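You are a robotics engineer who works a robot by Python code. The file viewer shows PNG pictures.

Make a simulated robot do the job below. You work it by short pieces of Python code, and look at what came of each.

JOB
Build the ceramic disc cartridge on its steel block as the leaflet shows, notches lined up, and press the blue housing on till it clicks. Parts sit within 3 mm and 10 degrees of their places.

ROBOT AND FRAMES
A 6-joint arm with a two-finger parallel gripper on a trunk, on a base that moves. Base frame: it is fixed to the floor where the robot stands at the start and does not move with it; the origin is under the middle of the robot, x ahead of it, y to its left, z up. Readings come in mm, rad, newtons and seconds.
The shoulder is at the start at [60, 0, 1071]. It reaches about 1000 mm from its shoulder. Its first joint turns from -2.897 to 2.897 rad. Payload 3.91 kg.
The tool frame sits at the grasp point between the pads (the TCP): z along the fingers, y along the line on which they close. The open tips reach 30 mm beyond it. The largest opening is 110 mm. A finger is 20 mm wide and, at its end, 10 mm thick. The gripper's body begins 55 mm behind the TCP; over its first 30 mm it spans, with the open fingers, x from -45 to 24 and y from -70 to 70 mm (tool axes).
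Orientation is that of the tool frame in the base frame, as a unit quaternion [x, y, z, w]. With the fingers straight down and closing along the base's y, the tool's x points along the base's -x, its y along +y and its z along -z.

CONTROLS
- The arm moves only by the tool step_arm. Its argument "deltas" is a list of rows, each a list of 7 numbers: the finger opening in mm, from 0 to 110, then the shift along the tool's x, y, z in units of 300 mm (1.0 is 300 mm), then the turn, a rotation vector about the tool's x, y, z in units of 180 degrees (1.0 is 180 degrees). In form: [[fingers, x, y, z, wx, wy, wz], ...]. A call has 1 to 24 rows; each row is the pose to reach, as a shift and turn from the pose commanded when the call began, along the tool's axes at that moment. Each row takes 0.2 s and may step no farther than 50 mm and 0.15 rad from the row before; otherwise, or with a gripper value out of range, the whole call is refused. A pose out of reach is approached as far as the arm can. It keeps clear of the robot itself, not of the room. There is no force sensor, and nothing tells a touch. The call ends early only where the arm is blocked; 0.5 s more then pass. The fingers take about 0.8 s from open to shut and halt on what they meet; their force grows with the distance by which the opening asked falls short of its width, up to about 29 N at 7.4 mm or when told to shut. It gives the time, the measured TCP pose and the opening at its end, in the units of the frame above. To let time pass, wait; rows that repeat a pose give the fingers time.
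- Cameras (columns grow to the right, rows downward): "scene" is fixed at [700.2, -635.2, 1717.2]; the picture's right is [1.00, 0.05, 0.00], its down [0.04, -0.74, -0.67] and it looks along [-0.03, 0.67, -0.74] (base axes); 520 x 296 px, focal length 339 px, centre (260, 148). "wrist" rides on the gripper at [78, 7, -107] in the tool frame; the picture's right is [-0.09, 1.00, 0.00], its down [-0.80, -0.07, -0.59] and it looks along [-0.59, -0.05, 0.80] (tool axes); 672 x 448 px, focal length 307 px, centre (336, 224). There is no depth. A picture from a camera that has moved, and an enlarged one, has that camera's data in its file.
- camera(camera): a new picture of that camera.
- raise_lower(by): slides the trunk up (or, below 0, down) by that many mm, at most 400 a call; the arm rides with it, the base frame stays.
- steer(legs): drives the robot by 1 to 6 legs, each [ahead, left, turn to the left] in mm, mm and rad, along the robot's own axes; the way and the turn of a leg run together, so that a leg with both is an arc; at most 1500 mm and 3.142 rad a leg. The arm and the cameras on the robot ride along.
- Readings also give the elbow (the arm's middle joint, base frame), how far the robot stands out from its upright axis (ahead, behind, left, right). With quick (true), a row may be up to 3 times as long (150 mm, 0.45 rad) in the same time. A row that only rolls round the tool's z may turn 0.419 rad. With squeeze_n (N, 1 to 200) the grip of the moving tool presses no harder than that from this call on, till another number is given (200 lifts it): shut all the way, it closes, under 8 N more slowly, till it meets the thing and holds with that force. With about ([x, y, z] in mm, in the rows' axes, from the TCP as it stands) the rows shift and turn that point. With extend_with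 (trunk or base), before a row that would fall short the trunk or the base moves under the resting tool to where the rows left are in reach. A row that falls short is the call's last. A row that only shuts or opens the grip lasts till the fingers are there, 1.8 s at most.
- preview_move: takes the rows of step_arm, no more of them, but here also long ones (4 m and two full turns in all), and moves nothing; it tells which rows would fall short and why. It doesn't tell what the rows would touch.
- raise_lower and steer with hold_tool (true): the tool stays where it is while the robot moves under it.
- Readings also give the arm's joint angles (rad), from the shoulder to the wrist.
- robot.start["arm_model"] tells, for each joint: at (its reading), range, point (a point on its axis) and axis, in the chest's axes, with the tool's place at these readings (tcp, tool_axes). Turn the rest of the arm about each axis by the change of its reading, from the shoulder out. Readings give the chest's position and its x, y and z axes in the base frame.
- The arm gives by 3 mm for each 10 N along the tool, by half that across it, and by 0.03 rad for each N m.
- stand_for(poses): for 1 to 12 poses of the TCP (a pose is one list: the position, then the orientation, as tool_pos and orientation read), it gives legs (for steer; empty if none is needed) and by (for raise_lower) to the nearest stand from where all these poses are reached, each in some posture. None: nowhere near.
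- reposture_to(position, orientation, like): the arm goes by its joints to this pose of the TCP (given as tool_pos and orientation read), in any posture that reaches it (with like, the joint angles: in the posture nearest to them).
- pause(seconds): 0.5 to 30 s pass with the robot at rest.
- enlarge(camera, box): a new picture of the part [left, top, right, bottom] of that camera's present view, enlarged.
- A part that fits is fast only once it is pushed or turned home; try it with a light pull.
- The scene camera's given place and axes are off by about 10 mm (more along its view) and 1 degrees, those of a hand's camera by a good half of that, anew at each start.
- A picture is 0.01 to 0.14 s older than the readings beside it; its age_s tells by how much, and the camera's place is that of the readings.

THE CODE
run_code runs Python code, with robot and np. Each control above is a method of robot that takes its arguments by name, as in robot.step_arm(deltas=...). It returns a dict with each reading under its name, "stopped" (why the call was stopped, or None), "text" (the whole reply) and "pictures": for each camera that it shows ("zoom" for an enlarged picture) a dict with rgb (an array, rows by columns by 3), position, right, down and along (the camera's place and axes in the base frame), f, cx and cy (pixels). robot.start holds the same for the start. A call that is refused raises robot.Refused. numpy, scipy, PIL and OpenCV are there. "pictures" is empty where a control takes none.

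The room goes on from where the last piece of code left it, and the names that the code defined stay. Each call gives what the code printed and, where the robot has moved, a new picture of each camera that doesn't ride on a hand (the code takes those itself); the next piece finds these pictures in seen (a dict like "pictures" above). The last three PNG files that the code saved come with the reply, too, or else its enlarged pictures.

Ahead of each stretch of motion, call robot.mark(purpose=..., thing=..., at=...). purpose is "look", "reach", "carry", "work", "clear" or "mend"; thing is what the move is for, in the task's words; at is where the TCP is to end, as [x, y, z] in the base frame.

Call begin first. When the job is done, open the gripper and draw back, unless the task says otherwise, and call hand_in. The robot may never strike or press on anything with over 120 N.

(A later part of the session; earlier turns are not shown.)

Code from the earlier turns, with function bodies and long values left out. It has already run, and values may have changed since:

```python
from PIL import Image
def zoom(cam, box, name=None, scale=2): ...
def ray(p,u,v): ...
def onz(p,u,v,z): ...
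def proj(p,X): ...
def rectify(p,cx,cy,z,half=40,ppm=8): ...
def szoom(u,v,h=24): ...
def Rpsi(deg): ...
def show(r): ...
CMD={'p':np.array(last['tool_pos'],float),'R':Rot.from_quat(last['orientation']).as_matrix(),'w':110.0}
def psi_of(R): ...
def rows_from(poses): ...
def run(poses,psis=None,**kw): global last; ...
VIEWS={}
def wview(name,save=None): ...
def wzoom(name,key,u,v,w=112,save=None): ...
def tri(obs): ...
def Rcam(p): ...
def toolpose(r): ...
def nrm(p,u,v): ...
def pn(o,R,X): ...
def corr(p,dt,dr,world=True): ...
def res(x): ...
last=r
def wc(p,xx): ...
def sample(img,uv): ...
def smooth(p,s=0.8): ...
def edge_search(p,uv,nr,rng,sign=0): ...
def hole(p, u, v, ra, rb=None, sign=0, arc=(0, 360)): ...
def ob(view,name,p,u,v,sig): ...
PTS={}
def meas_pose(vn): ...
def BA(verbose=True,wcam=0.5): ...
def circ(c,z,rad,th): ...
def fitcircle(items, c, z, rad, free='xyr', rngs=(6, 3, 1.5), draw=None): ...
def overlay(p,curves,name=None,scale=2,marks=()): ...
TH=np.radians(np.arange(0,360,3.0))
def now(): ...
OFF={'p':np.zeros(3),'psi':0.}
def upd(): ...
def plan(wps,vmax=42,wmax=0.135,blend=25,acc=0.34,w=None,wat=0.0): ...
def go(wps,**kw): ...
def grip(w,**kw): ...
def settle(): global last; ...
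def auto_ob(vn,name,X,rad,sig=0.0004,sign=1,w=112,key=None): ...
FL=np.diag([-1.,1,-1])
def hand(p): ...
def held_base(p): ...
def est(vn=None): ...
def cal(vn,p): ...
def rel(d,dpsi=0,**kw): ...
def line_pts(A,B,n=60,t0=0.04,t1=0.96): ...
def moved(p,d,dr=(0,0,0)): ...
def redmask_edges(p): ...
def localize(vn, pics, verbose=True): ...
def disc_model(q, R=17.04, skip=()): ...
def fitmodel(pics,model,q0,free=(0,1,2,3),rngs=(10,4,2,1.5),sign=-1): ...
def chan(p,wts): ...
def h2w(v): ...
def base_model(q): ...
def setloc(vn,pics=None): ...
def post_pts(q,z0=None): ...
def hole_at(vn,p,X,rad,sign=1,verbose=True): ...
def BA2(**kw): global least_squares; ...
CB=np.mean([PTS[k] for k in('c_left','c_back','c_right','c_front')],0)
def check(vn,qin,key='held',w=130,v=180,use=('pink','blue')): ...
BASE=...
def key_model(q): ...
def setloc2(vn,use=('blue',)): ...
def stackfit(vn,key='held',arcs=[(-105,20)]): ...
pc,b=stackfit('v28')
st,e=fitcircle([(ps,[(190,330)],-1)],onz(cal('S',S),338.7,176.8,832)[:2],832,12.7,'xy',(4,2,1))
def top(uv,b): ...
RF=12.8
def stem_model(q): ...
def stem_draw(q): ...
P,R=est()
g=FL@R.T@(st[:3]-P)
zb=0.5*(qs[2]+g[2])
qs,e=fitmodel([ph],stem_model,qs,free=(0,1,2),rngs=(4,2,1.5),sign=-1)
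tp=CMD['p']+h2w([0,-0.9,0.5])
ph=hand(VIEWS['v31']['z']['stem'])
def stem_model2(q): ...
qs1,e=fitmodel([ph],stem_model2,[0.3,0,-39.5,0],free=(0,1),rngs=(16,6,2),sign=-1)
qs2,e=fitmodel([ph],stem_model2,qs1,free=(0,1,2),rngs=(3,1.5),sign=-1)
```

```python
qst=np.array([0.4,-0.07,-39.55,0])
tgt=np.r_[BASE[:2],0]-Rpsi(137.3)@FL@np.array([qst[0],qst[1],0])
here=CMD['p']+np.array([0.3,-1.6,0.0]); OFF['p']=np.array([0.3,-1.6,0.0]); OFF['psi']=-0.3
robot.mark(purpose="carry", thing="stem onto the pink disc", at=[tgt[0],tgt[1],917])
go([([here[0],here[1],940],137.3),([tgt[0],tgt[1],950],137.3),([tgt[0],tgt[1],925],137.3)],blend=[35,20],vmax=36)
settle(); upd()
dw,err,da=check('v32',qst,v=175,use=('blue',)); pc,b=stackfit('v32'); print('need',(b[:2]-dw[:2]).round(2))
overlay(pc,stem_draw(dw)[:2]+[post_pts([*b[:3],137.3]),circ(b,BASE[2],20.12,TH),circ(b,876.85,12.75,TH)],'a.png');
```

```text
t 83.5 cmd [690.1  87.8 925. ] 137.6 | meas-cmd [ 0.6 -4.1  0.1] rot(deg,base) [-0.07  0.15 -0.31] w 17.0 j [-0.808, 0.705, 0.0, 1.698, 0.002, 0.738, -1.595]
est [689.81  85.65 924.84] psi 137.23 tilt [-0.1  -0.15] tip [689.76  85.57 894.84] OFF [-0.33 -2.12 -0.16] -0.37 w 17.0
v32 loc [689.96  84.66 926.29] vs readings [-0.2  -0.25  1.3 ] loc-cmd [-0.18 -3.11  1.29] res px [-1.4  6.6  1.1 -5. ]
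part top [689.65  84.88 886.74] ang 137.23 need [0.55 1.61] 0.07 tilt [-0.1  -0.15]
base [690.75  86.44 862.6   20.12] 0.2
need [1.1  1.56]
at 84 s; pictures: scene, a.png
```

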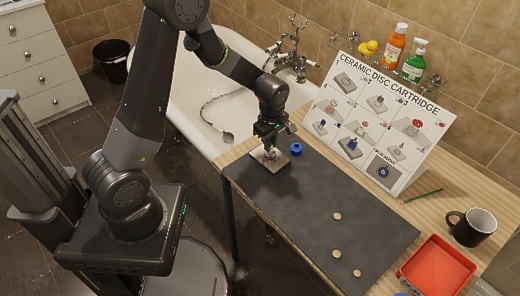

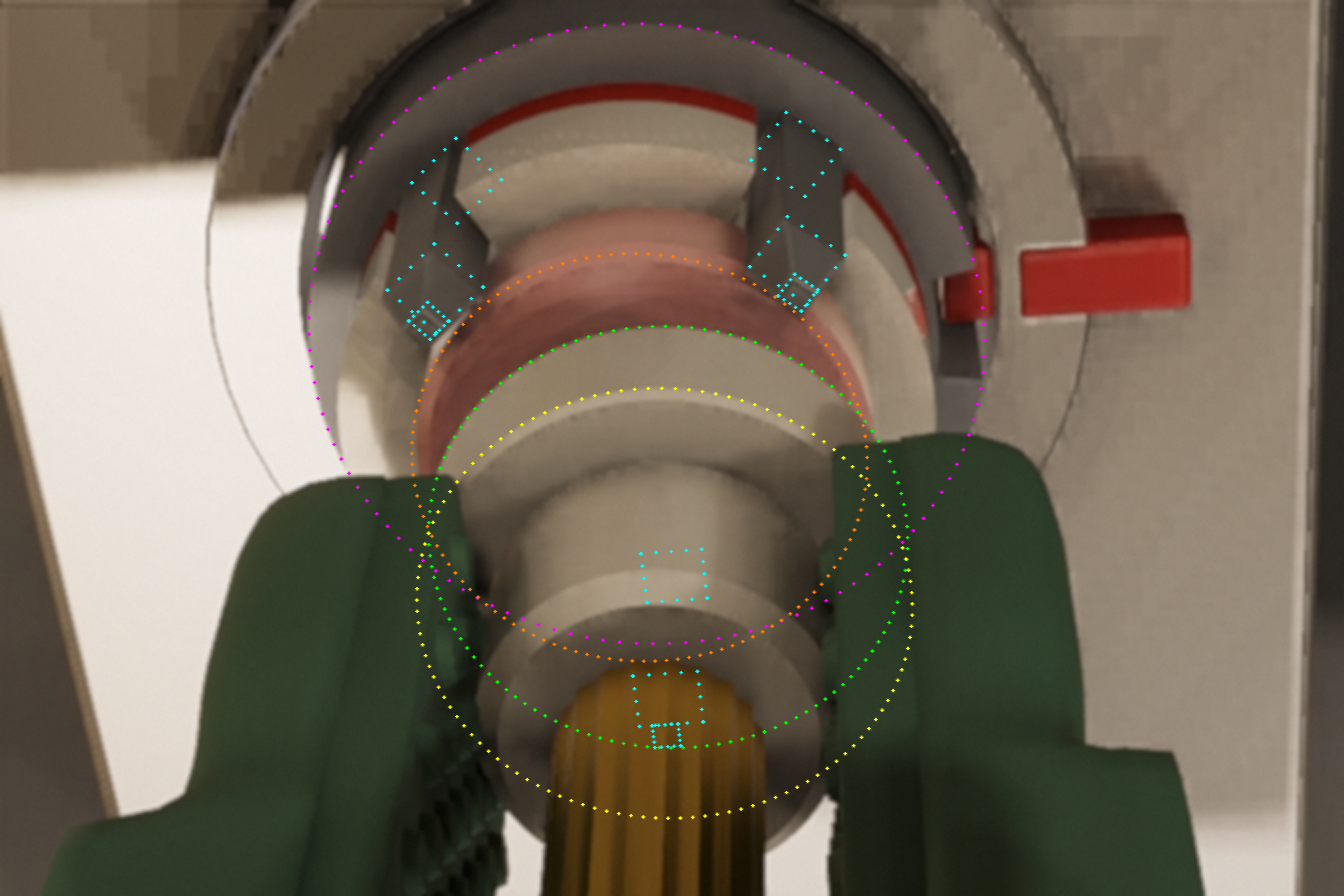

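```python
rel([1.0,1.45,-3.6],0,vmax=5); settle()
dw,err,da=check('v33',qst,v=175,use=('blue',)); pc,b=stackfit('v33'); print('need',(b[:2]-dw[:2]).round(2))
overlay(pc,stem_draw(dw)[:2]+[post_pts([*b[:3],137.3]),circ(b,BASE[2],20.12,TH),circ(b,876.85,12.75,TH)],'a.png');
```

```text
t 84.9 cmd [691.1  89.2 921.4] 137.6 | meas-cmd [ 1.  -2.6  0.8] rot(deg,base) [-0.07  0.15 -0.31] w 17.0 j [-0.808, 0.717, 0.0, 1.691, 0.002, 0.737, -1.593]
v33 loc [691.97  86.97 922.66] vs readings [ 0.27 -0.23 -0.09] loc-cmd [ 0.83 -2.24  1.26] res px [-1.3  6.8  1.  -5.3]
part top [691.59  87.23 883.11] ang 137.24 need [-1.39 -0.74] 0.06 tilt [-0.19 -0.1 ]
base [690.74  86.43 862.6   20.12] 0.19
need [-0.85 -0.8 ]
at 85 s; pictures: scene, a.png
```

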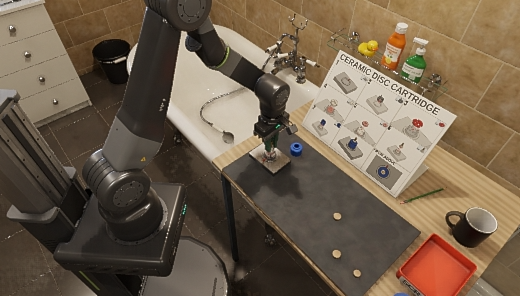

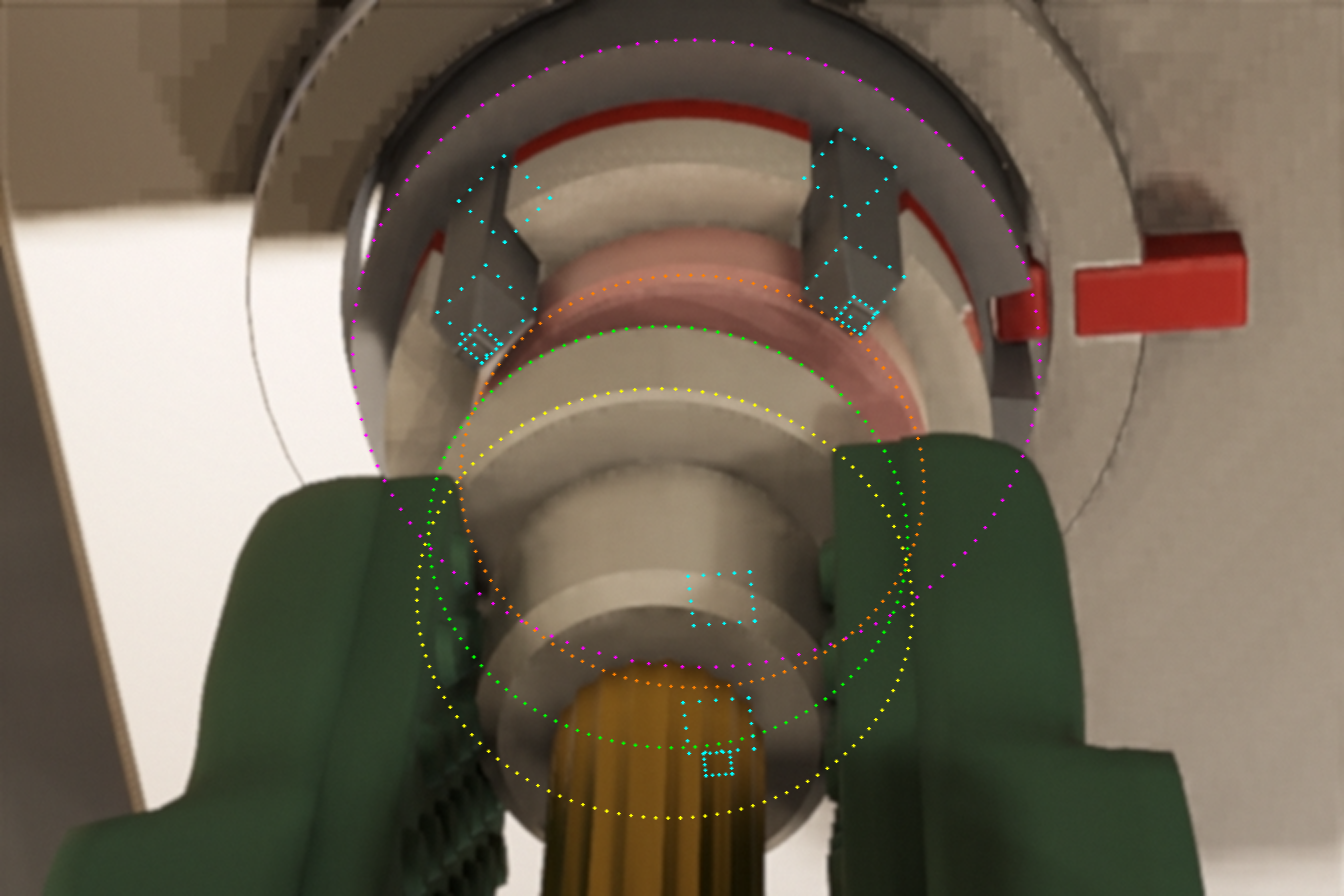

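```python
here=CMD['p']+OFF['p']; a_=CMD['psi']+OFF['psi']
go([(here+np.array([-0.45,-0.4,-1.2]),a_),(here+np.array([-0.45,-0.4,-4.9]),a_)],vmax=3,blend=1); settle()
dw,err,da=check('v34',qst,v=178,use=('blue',)); pc,b=stackfit('v34'); print('need',(b[:2]-dw[:2]).round(2))
overlay(pc,stem_draw(dw)[:2]+[post_pts([*b[:3],137.3]),circ(b,BASE[2],20.12,TH),circ(b,876.85,12.75,TH)],'a.png')
s34=szoom(270,150); im=overlay(cal('S',s34),[],None,8); u,v=proj(cal('S',s34),[690,87,880])*8
Image.fromarray(im[int(v)-450:int(v)+450,int(u)-550:int(u)+550]).save('b.png')
```

```text
t 86.4 cmd [690.7  88.8 916.5] 137.6 | meas-cmd [ 1.3 -1.8 -1. ] rot(deg,base) [-0.07  0.15 -0.31] w 17.0 j [-0.81, 0.726, 0.0, 1.693, 0.002, 0.724, -1.593]
v34 loc [691.27  86.84 918.42] vs readings [ 0.65 -0.67  2.04] loc-cmd [ 0.57 -1.98  1.92] res px [-1.4  6.4  1.1 -5. ]
part top [690.91  86.98 878.87] ang 137.31 need [-0.71 -0.49] -0.01 tilt [-0.15 -0.26]
base [690.75  86.46 862.6   20.12] 0.15
need [-0.16 -0.52]
at 87 s; pictures: scene, a.png, b.png
```

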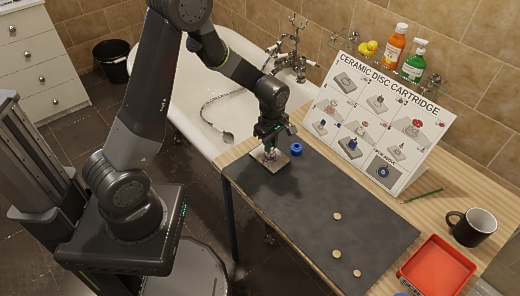

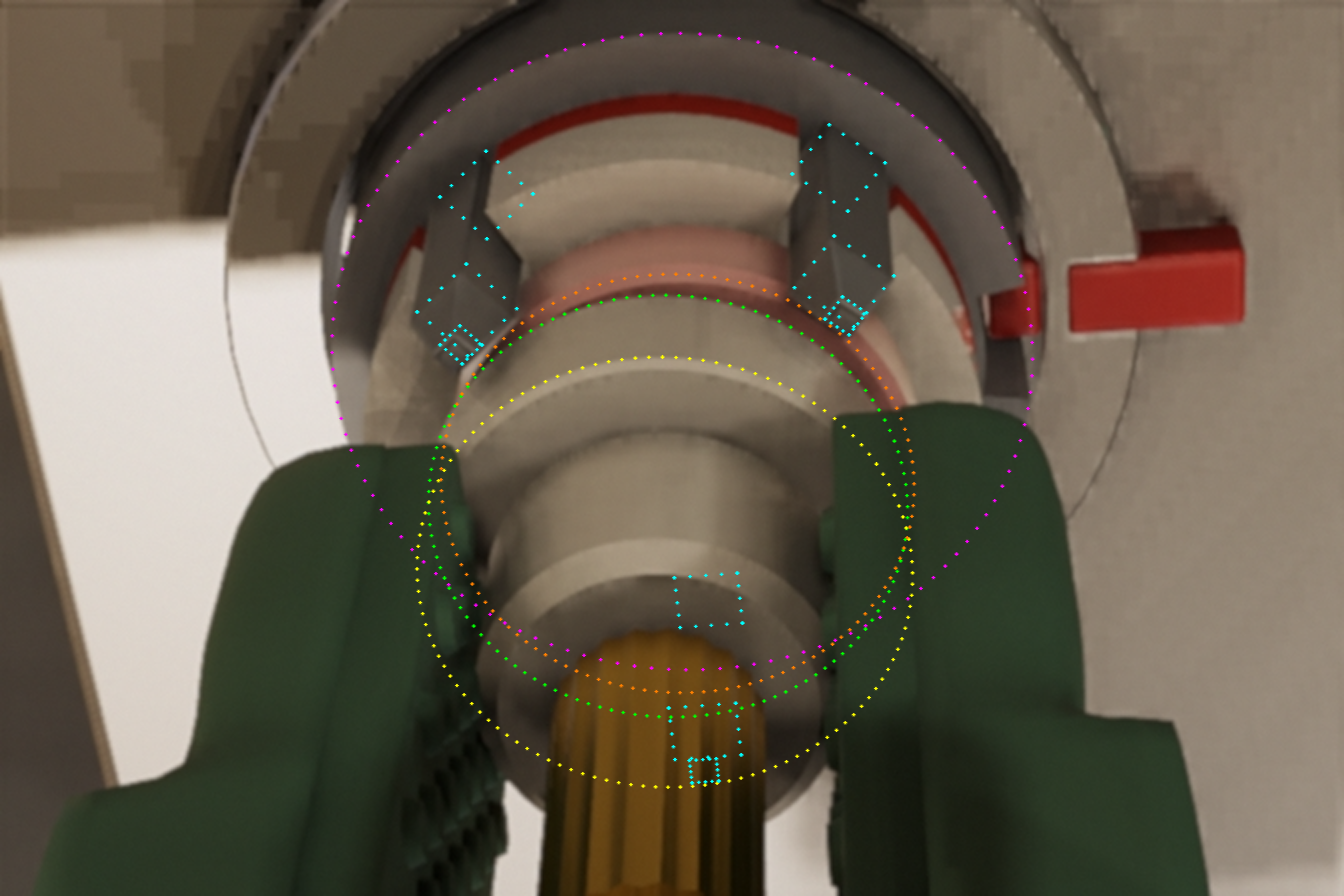

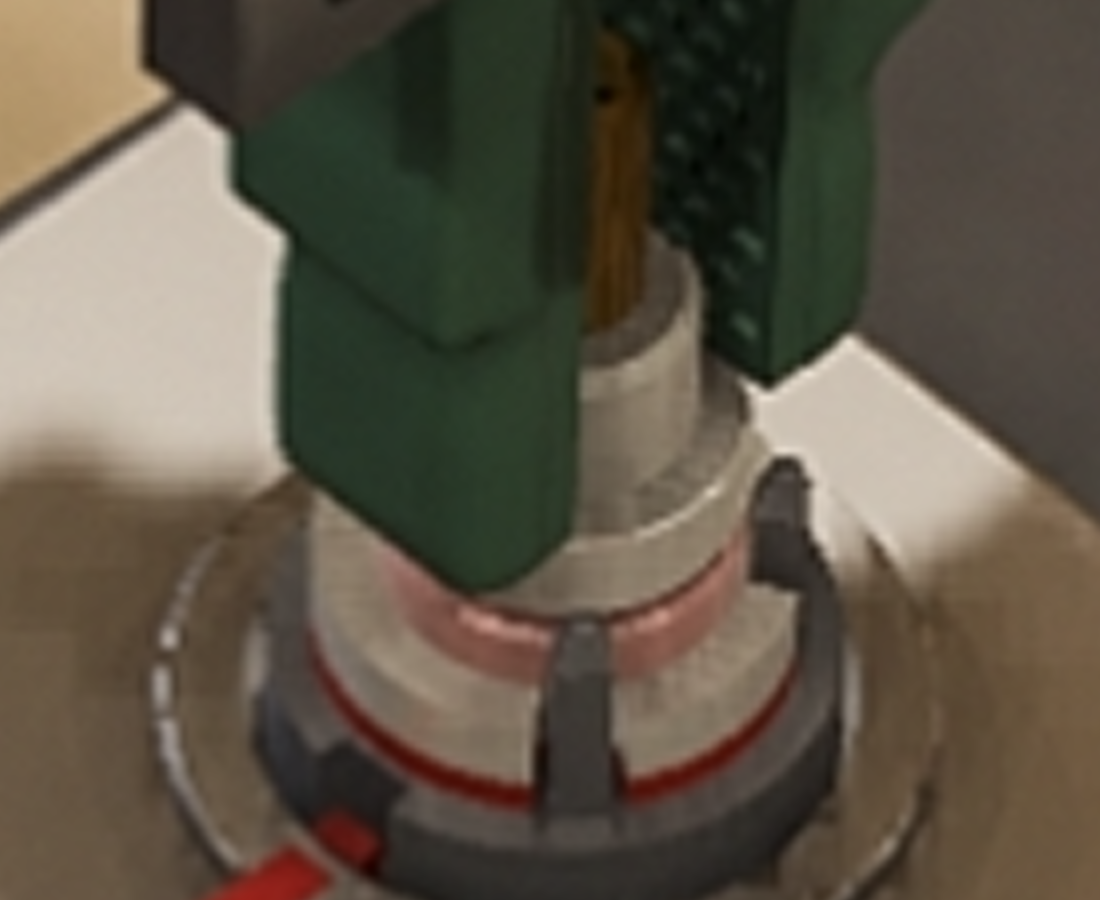

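```python
BASE[:2]=b[:2]
robot.mark(purpose="clear", thing="stem", at=[691,86.5,917.3])
tp=CMD['p']+np.array([-0.05,-0.2,-0.8])
run([(tp,CMD['R'],0),(tp,CMD['R'],58)],[CMD['psi']]*2)
OFF['p']=np.array([0.8,-1.8,0.3]); OFF['psi']=-0.3
sh=szoom(296,150); hc,e=fitcircle([(cal('S',sh),[(0,360)],1)],PTS['blue'][:2],PTS['blue'][2],9.35,'xy',(3,1.5,1)); print('housing',hc,e,PTS['blue'])
robot.mark(purpose="reach", thing="blue housing", at=[hc[0],hc[1],875])
if last['width']>54:
    here=CMD['p']+OFF['p']
    go([([here[0],here[1],975],137.3),([hc[0],hc[1],972],137.3),([hc[0],hc[1],884],137.3)],blend=[16,26],vmax=32)
    settle(); upd()
    p=wview('v35','b.png'); wzoom('v35','blue',322,195,150)
    pc=cal('v35',VIEWS['v35']['z']['blue'])
    overlay(pc,[circ(hc,865.3,9.35,TH),circ(hc,865.3,12.7,TH),circ(hc,832,20.2,TH),circ(hc,858.5,20.2,TH)],'a.png')
    wzoom('v35','stack',*proj(cal('v35',p),[690.7,86.5,885]),150,'c.png')
```

```text
t 87.9 cmd [690.6  88.6 915.7] 137.6 | meas-cmd [ 1.  -2.2 -0.1] rot(deg,base) [-0.43  0.17 -0.31] w 57.3 j [-0.81, 0.73, 0.0, 1.691, 0.0, 0.726, -1.593]
housing [779.3  125.32 865.32   9.35] 0.07 [779.88249466 127.26842833 865.32435518]
t 90.4 cmd [778.5 127.1 883.7] 137.6 | meas-cmd [-0.4 -0.8  0.3] rot(deg,base) [-0.49  0.31 -0.31] w 57.3 j [-0.744, 0.922, 0.0, 1.395, 0.0, 0.833, -1.658]
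est [778.53 126.13 884.15] psi 137.32 tilt [-0.25 -0.38] tip [778.4  125.94 854.15] OFF [ 0.03 -0.99  0.45] -0.28 w 57.3
at 91 s; pictures: scene, b.png, a.png, c.png
```

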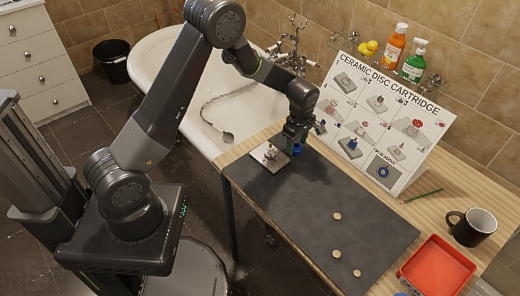

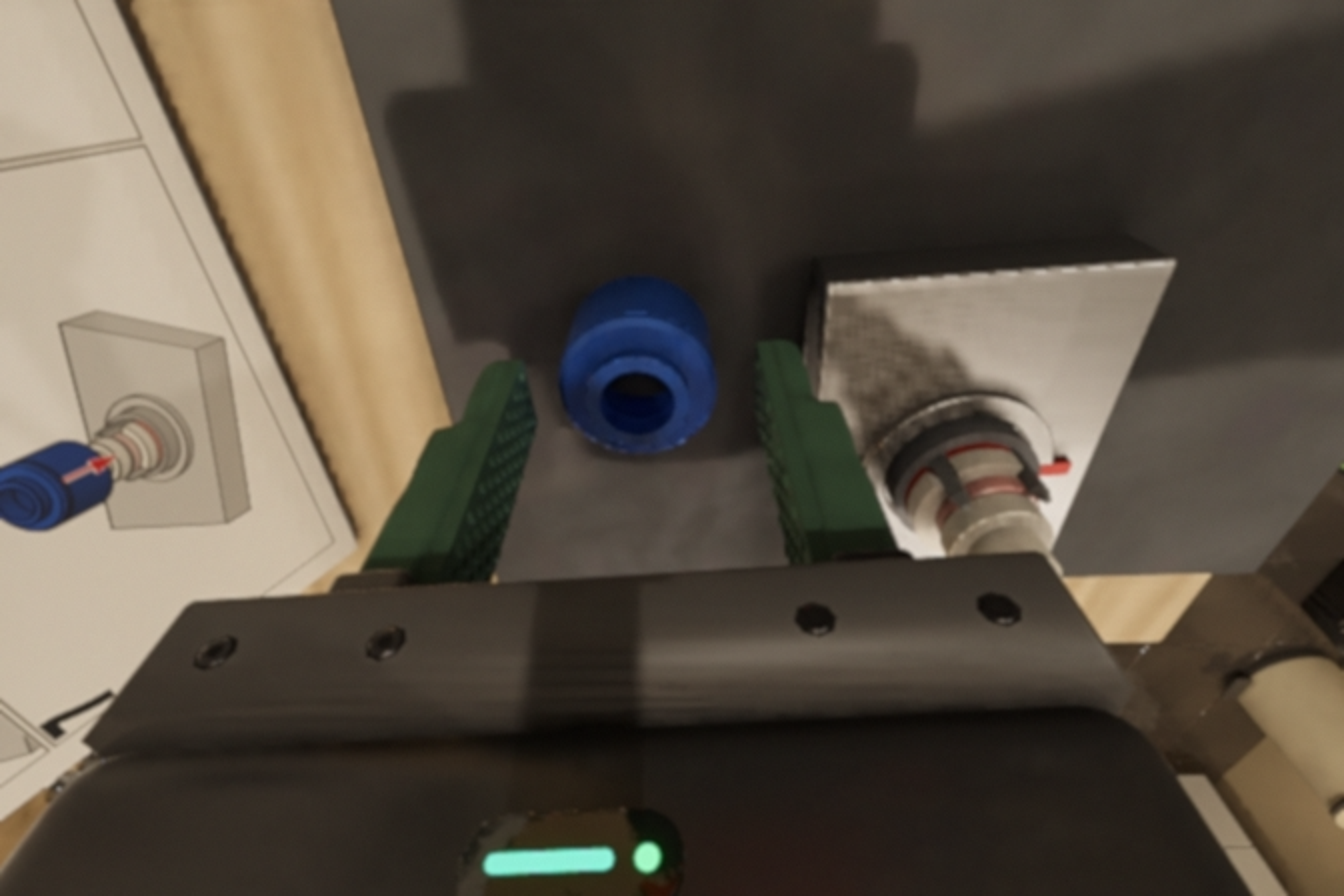

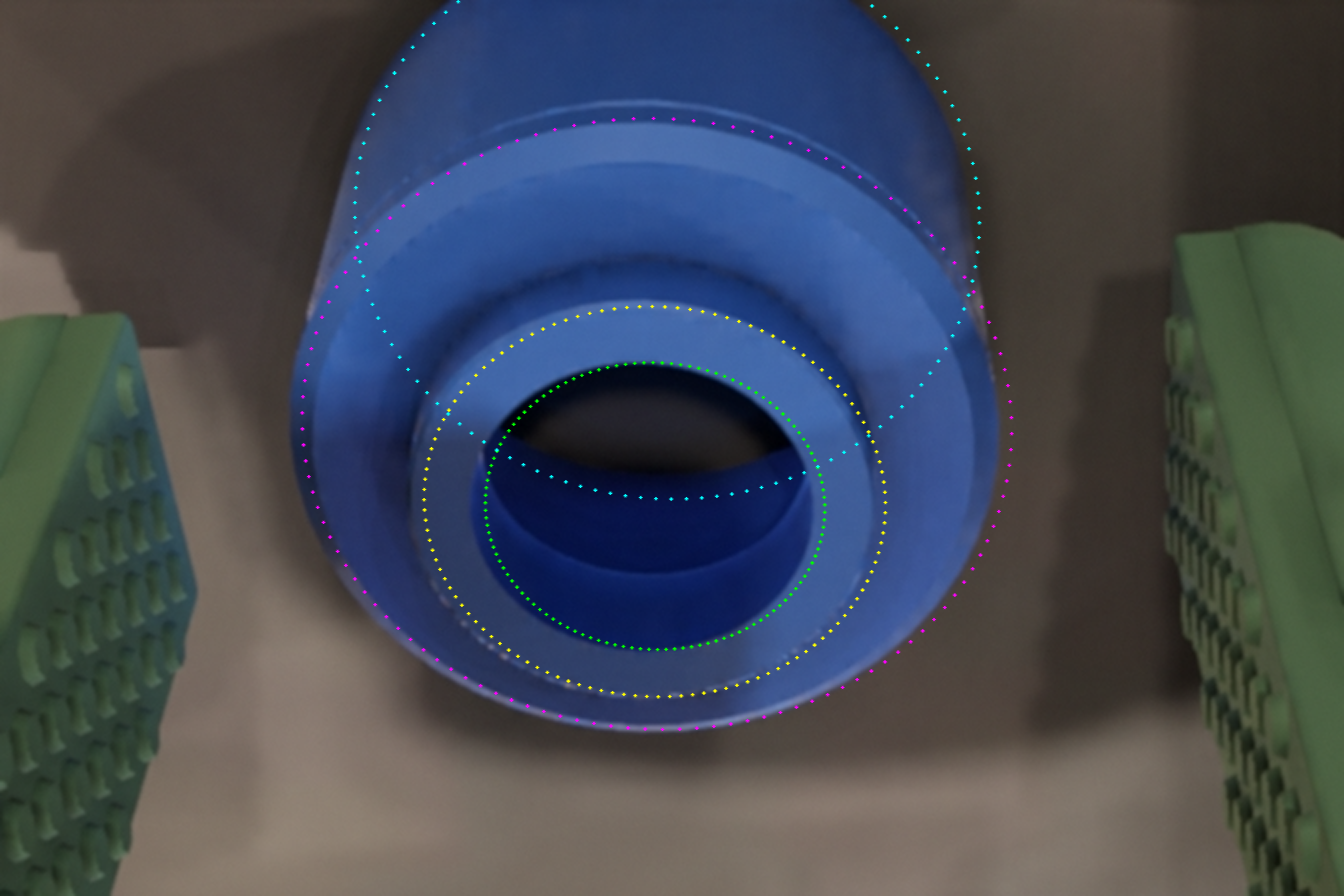

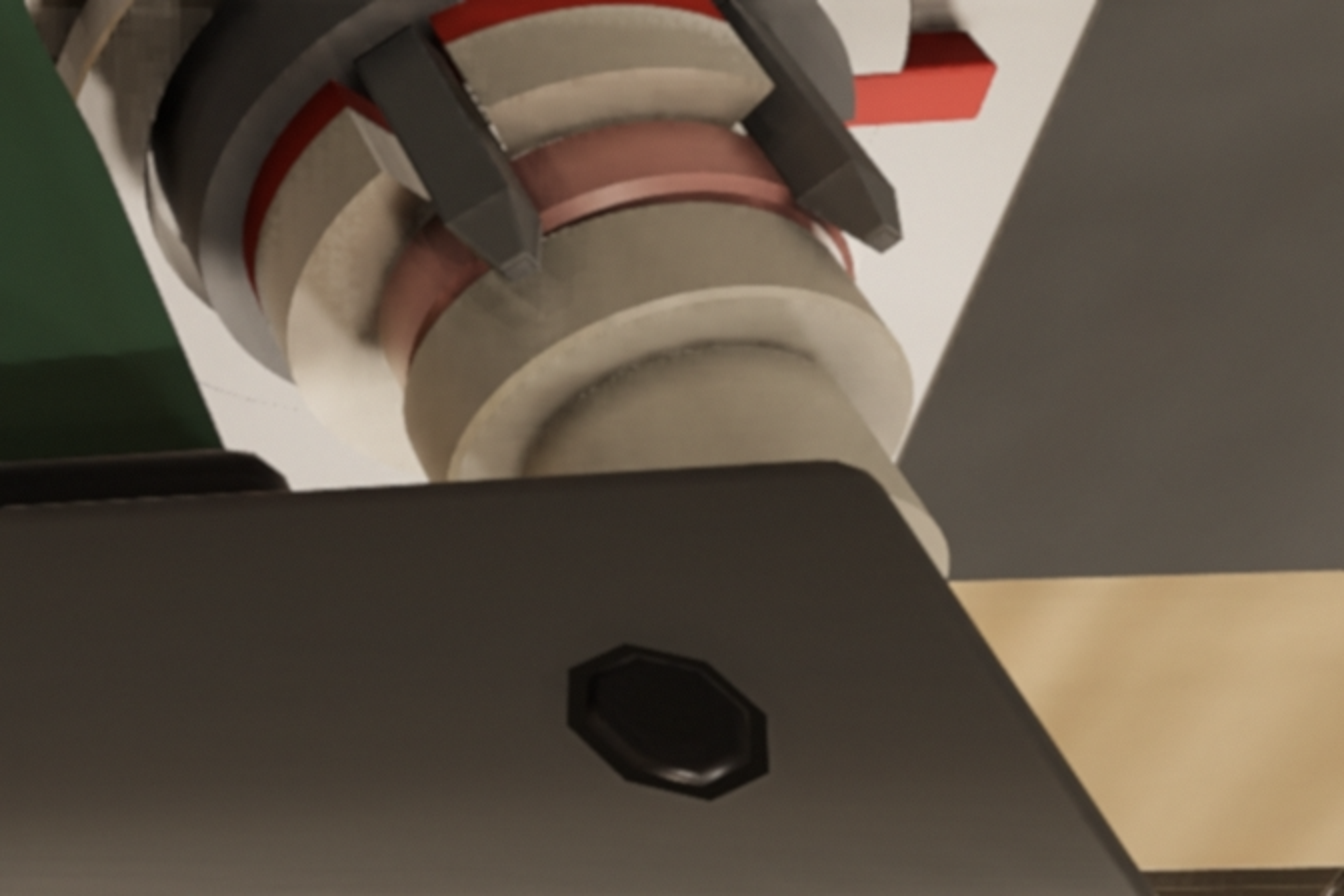

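```python
wzoom('v35','blue2',320,183,160)
ph=hand(VIEWS['v35']['z']['blue2']); P,R=est(); g=FL@R.T@(hc[:3]-P)
h,e=fitcircle([(ph,[(0,360)],1)],g[:2],g[2],9.35,'xy',(16,6,2)); h,e=fitcircle([(ph,[(0,360)],1)],h[:2],g[2],9.35,'xyz',(3,1.5)); print(g.round(2),h,e)
BLUE=(-1,0,1)
print('bottom',fitcircle([(chan(ph,BLUE),[(120,240)],-1)],h[:2],h[2]-33.3,20.2,'zr',(8,3,1.5)))
print('top rim',fitcircle([(chan(ph,BLUE),[(-100,100)],-1)],h[:2],h[2]-6.5,20.2,'zr',(8,3,1.5)))
overlay(ph,[circ(h,h[2],9.35,TH),circ(h,h[2]-33.3,20.2,TH),circ(h,h[2]-6.5,20.2,TH),circ(h,h[2]-33.3,17.6,TH)],'b.png')
rel(h2w([h[0]*0.6,h[1]*0.6,h[2]+8.7]),vmax=7); settle(); upd()
p=wview('v36'); wzoom('v36','blue',322,197,160)
ph=hand(VIEWS['v36']['z']['blue'])
h2,e=fitcircle([(ph,[(0,360)],1)],(0,0),-8.7,9.35,'xy',(20,8,3)); h2,e=fitcircle([(ph,[(0,360)],1)],h2[:2],h2[2],9.35,'xyz',(3,1.5)); print(h2,e)
overlay(ph,[circ(h2,h2[2],9.35,TH),circ(h2,h2[2]-33.3,20.2,TH),circ(h2,h2[2]-6.5,20.2,TH)],'a.png');
```

```text
[ -1.09  -0.07 -18.83] [ -1.45  -0.75 -18.29   9.35] 0.19
bottom (array([ -1.45,  -0.75, -50.11,  20.43]), 0.27)
top rim (array([ -1.45,  -0.75, -24.7 ,  20.02]), 0.46)
t 91.9 cmd [779.4 126.9 874.1] 137.6 | meas-cmd [ 0.9 -2.5  0.9] rot(deg,base) [-0.49  0.31 -0.31] w 57.3 j [-0.742, 0.941, 0.0, 1.393, 0.0, 0.815, -1.66]
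est [780.2  126.98 874.74] psi 137.36 tilt [-0.19 -0.33] tip [780.1  126.8  844.74] OFF [0.76 0.11 0.63] -0.24 w 57.3
[-0.59  0.11 -8.49  9.35] 0.18
at 92 s; pictures: scene, b.png, a.png
```

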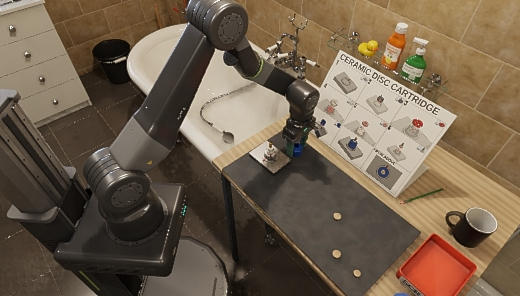

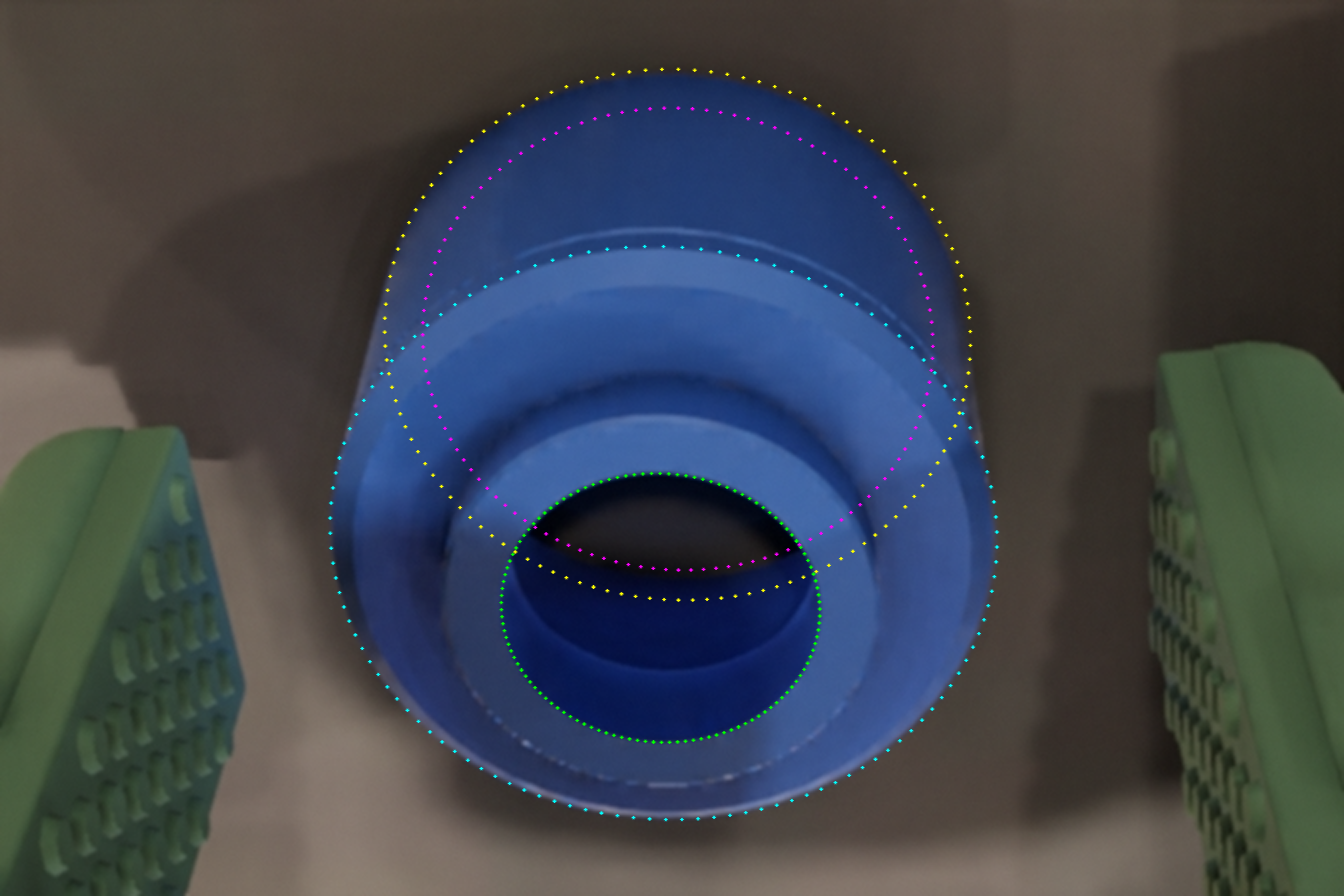

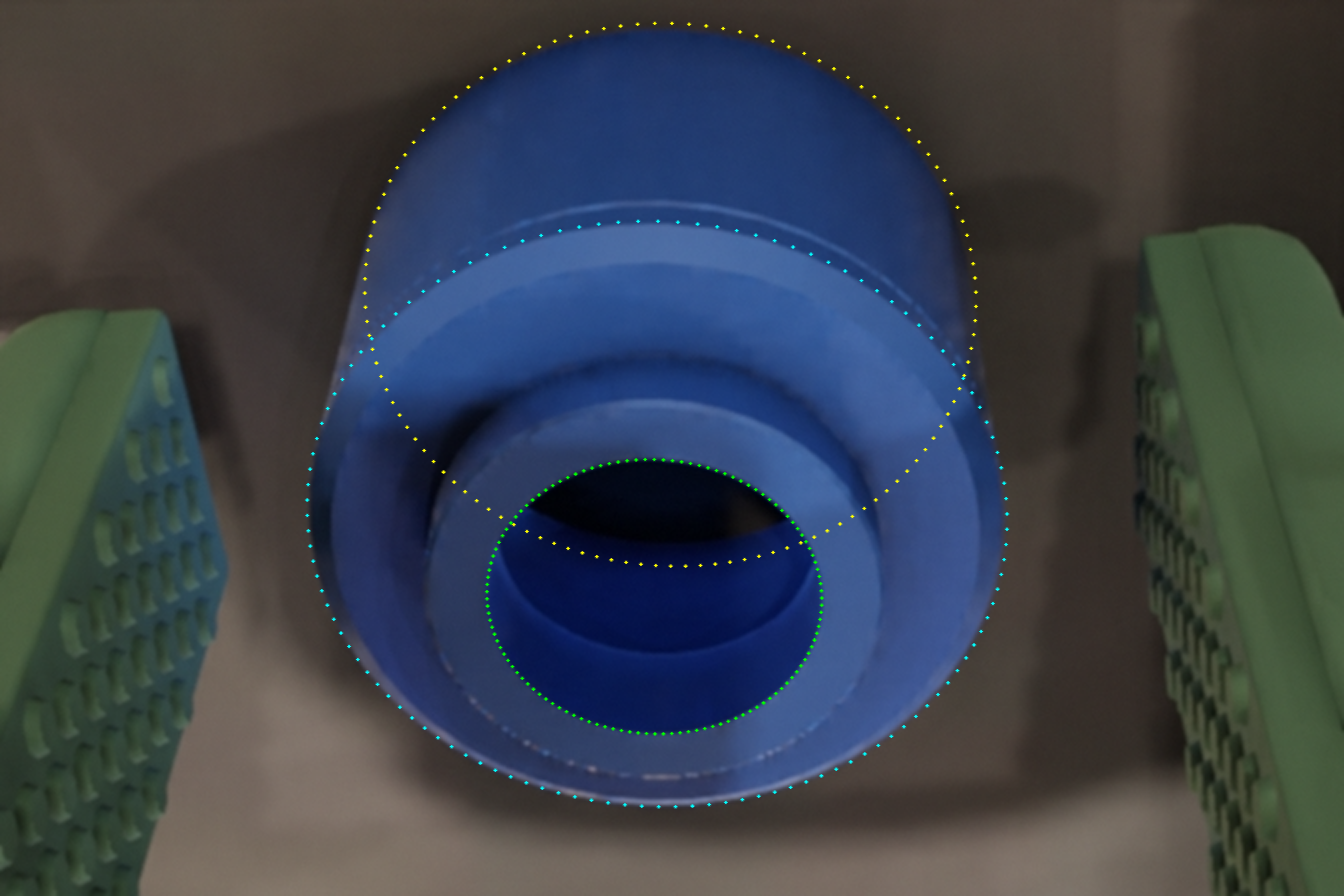

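```python
grip(0,squeeze_n=200)
settle(); upd()
HH=33.0; RH=20.1
def hous_draw(h): return [circ(h,h[2],9.35,TH),circ(h,h[2]-HH,RH,TH),circ(h,h[2]-6.4,RH-0.1,TH)]
def hous_in_hand(vn,h0,key='blue'):
    ph=hand(VIEWS[vn]['z'][key])
    h,e=fitcircle([(ph,[(0,360)],1)],h0[:2],h0[2],9.35,'xy',(14,6,3)); h,e=fitcircle([(ph,[(0,360)],1)],h[:2],h[2],9.35,'xyz',(3,1.5))
    bt,e2=fitcircle([(chan(ph,BLUE),[(120,240)],-1)],h[:2],h[2]-HH,RH,'xy',(8,3,1.5))
    print('housing top',h,e,'bottom',bt,e2); return ph,h,bt
p=wview('v37'); wzoom('v37','blue',322,197,160)
ph,hh,hb=hous_in_hand('v37',h2)
overlay(ph,hous_draw(hh),'a.png');
```

```text
t 93.6 cmd [779.4 126.9 874.1] 137.6 | meas-cmd [-0.1 -2.3  1. ] rot(deg,base) [ 0.    0.   -0.42] w 39.6 j [-0.742, 0.937, 0.0, 1.396, 0.0, 0.806, -1.66]
est [778.87 127.74 875.36] psi 137.34 tilt [-0.01 -0.04] tip [778.87 127.72 845.36] OFF [-0.57  0.88  1.25] -0.26 w 39.6
housing top [-0.17  0.16 -8.79  9.35] 0.27 bottom [-2.800e-01  3.000e-02 -4.179e+01  2.010e+01] 0.17
at 94 s; pictures: scene, a.png
```

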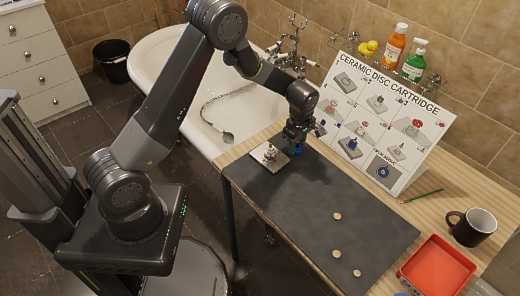

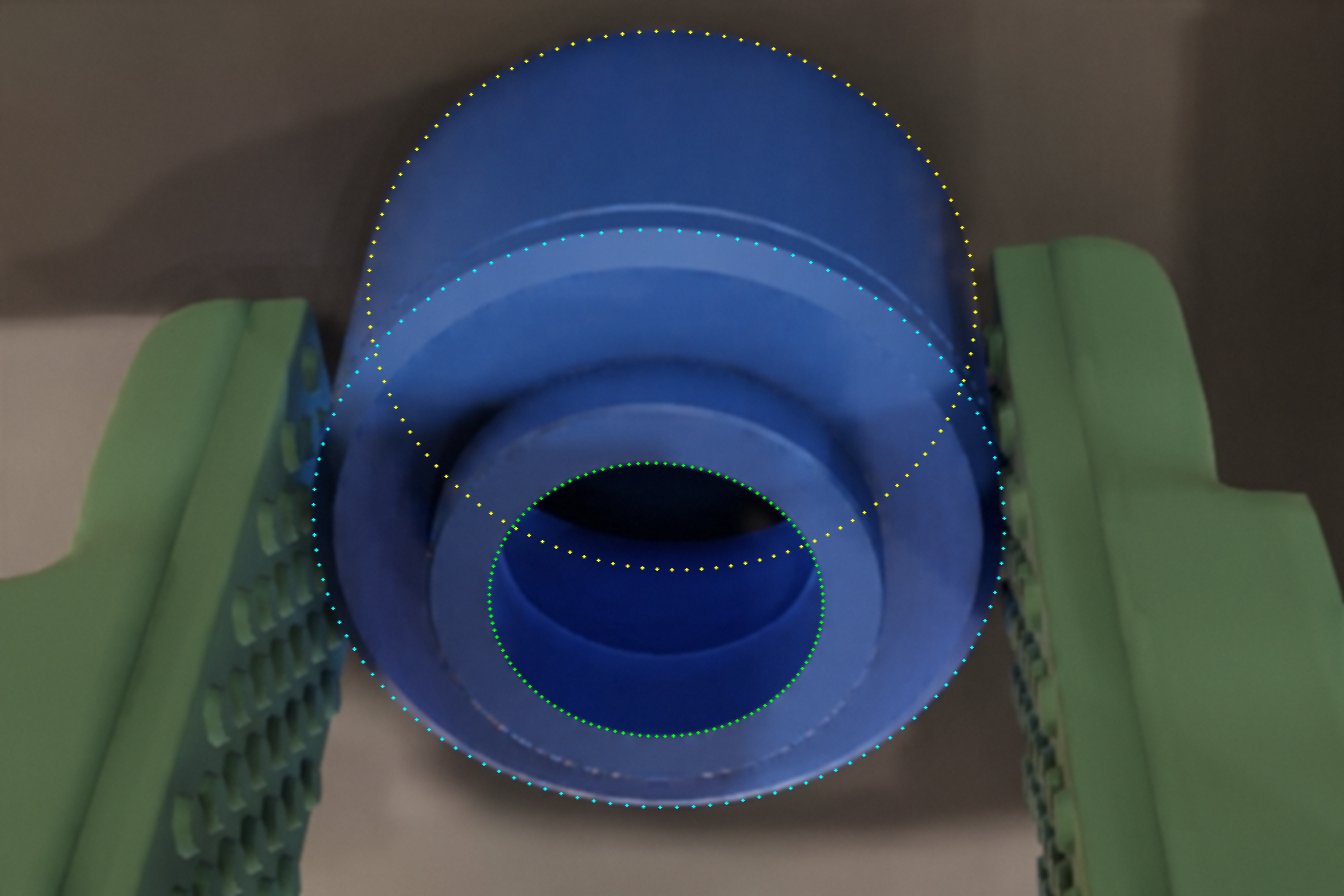

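```python
s37=szoom(270,150); ps=cal('S',s37)
bs,e=fitcircle([(ps,[(180,212),(245,265),(295,340)],-1)],BASE[:2],862.6,20.12,'xy',(2,1.5,1)); print('base',bs,e)
sm,e=fitcircle([(ps,[(195,260),(290,340)],0)],BASE[:2],884.6,12.8,'xy',(2,1.5,1)); print('stem flange',sm,e)
im=overlay(ps,stem_draw([*bs[:2],877.6])+[circ(bs,862.6,20.12,TH)],None,8); u,v=proj(ps,[690,87,885])*8
Image.fromarray(im[int(v)-450:int(v)+450,int(u)-550:int(u)+550]).save('b.png')
if np.linalg.norm(sm[:2]-bs[:2])<1.6:
    qhs=np.array([hb[0],hb[1],hb[2],0])
    tgt=np.r_[690.7,86.45,0]-Rpsi(137.3)@FL@np.array([qhs[0],qhs[1],0])
    OFF['p']=np.array([0.4,-2.2,0.3]); OFF['psi']=-0.3; here=CMD['p']+OFF['p']
    robot.mark(purpose="carry", thing="blue housing over the stem", at=[tgt[0],tgt[1],906])
    go([([here[0],here[1],990],137.3),([tgt[0],tgt[1],990],137.3),([tgt[0],tgt[1],936],137.3)],blend=[30,16],vmax=28)
    settle(); upd()
    dw,err,da=check('v38',qhs,w=170,v=180,use=()); 
    pc=cal('v38',VIEWS['v38']['z']['held'])
    overlay(pc,[circ(dw,dw[2],RH,TH),circ(dw,dw[2]+HH,9.35,TH),post_pts(BASE),circ(BASE,BASE[2],20.12,TH),circ(CB,855.8,21.3,TH)],'a.png')
```

```text
base [690.99  86.07 862.6   20.12] 0.15
stem flange [691.04  86.37 884.6   12.8 ] 0.17
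t 96.7 cmd [690.1  88.9 935.7] 137.6 | meas-cmd [ 0.2 -1.6  0.7] rot(deg,base) [-0.07  0.15 -0.42] w 39.6 j [-0.813, 0.686, 0.0, 1.689, 0.0, 0.766, -1.588]
est [689.91  88.84 937.25] psi 137.28 tilt [ 0.03 -0.02] tip [689.92  88.83 907.25] OFF [-0.21 -0.02  1.55] -0.32 w 39.6
v38 loc [689.72  87.47 936.99] vs readings [-0.3  -0.76 -0.08] loc-cmd [-0.39 -1.4   1.29] res px [ 0. -0.]
part top [689.93  87.24 895.2 ] ang 137.28 need [ 0.82 -0.78] 0.02 tilt [ 0.03 -0.02]
at 97 s; pictures: scene, b.png, a.png
```

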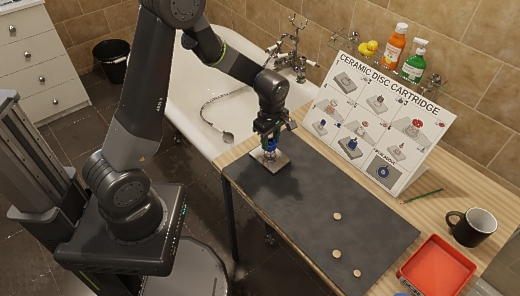

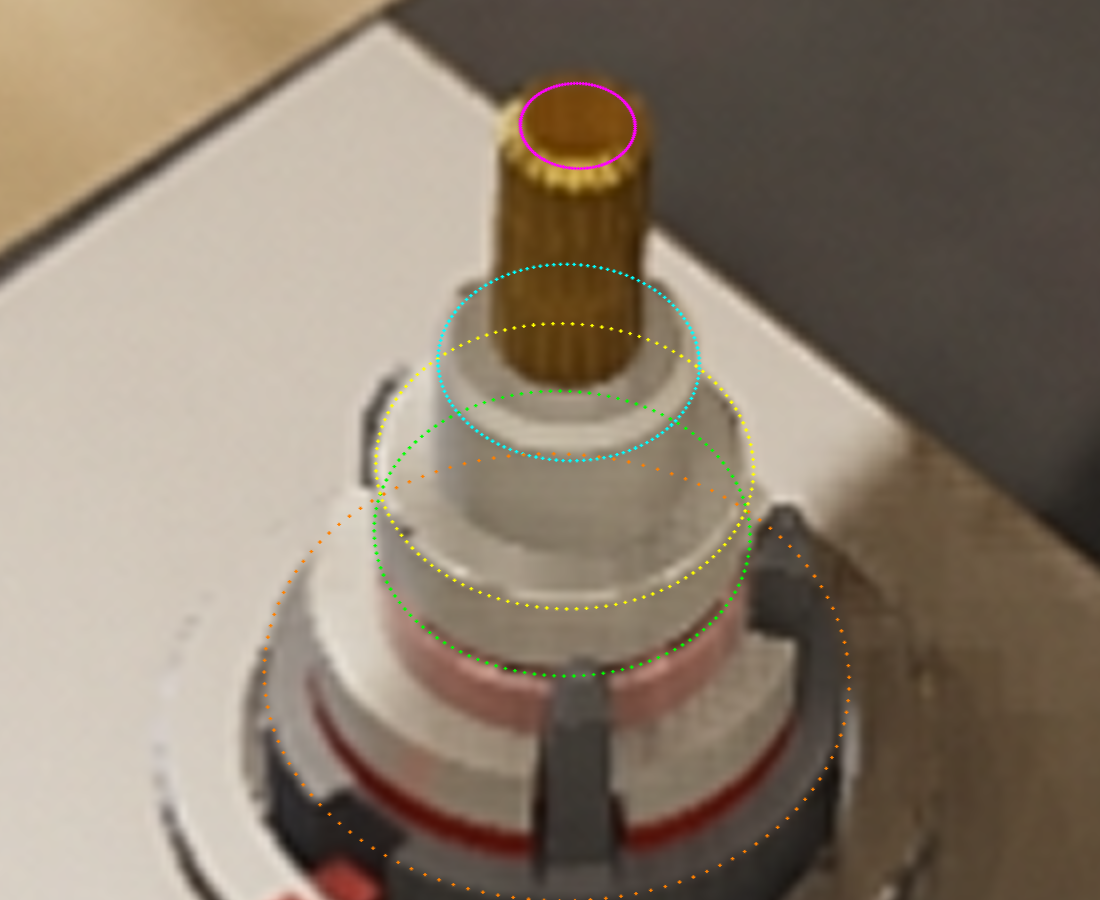

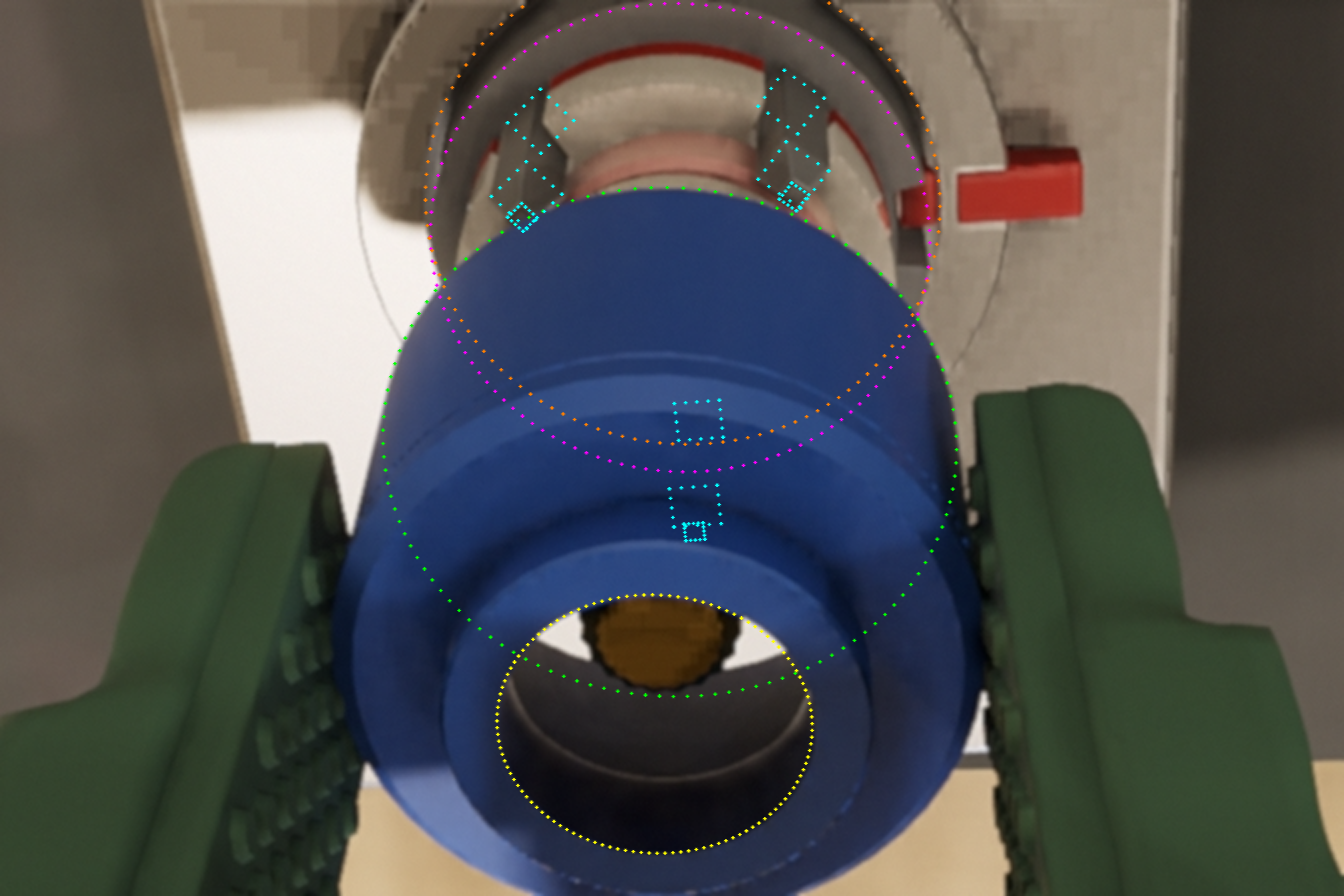

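```python
rel([0.6,-0.55,-12],0,vmax=6); settle()
def hcheck(vn,v=175):
    dw,err,da=check(vn,qhs,w=170,v=v,use=())
    pc=cal(vn,VIEWS[vn]['z']['held'])
    b,e=fitcircle([(pc,[(-95,10)],0)],BASE[:2],862.6,20.12,'xy',(6,3,1.5)); print('base',b,e,'need',(b[:2]-dw[:2]).round(2))
    overlay(pc,[circ(dw,dw[2],RH,TH),circ(dw,dw[2]+HH,9.35,TH),post_pts([*b[:3],137.3]),circ(b,BASE[2],20.12,TH),circ(CB,855.8,21.3,TH)],'a.png')
    s_=szoom(270,150); ps=cal('S',s_)
    hs,e=fitcircle([(chan(ps,BLUE),[(265,350)],-1)],dw[:2],dw[2],RH,'xy',(3,1.5,1)); print('housing bottom (scene)',hs,e)
    im=overlay(ps,[circ(dw,dw[2],RH,TH),circ(b,862.6,20.12,TH)],None,8); u,v_=proj(ps,[690,87,880])*8
    Image.fromarray(im[int(v_)-450:int(v_)+450,int(u)-550:int(u)+550]).save('b.png')
    return dw,b
dw,b=hcheck('v39')
```

```text
t 98.3 cmd [690.7  88.3 923.7] 137.6 | meas-cmd [ 0.8 -2.5  1. ] rot(deg,base) [-0.07  0.15 -0.42] w 39.6 j [-0.806, 0.71, 0.0, 1.693, 0.0, 0.737, -1.595]
v39 loc [691.87  85.81 924.77] vs readings [-0.31 -0.02  0.11] loc-cmd [ 1.15 -2.5   1.07] res px [0. 0.]
part top [692.1   85.5  882.98] ang 137.33 need [-1.35  0.96] -0.03 tilt [ 0.07 -0.13]
base [690.84  86.14 862.6   20.12] 0.13 need [-1.26  0.64]
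housing bottom (scene) [691.7   84.63 882.98  20.1 ] 0.1
at 99 s; pictures: scene, a.png, b.png
```

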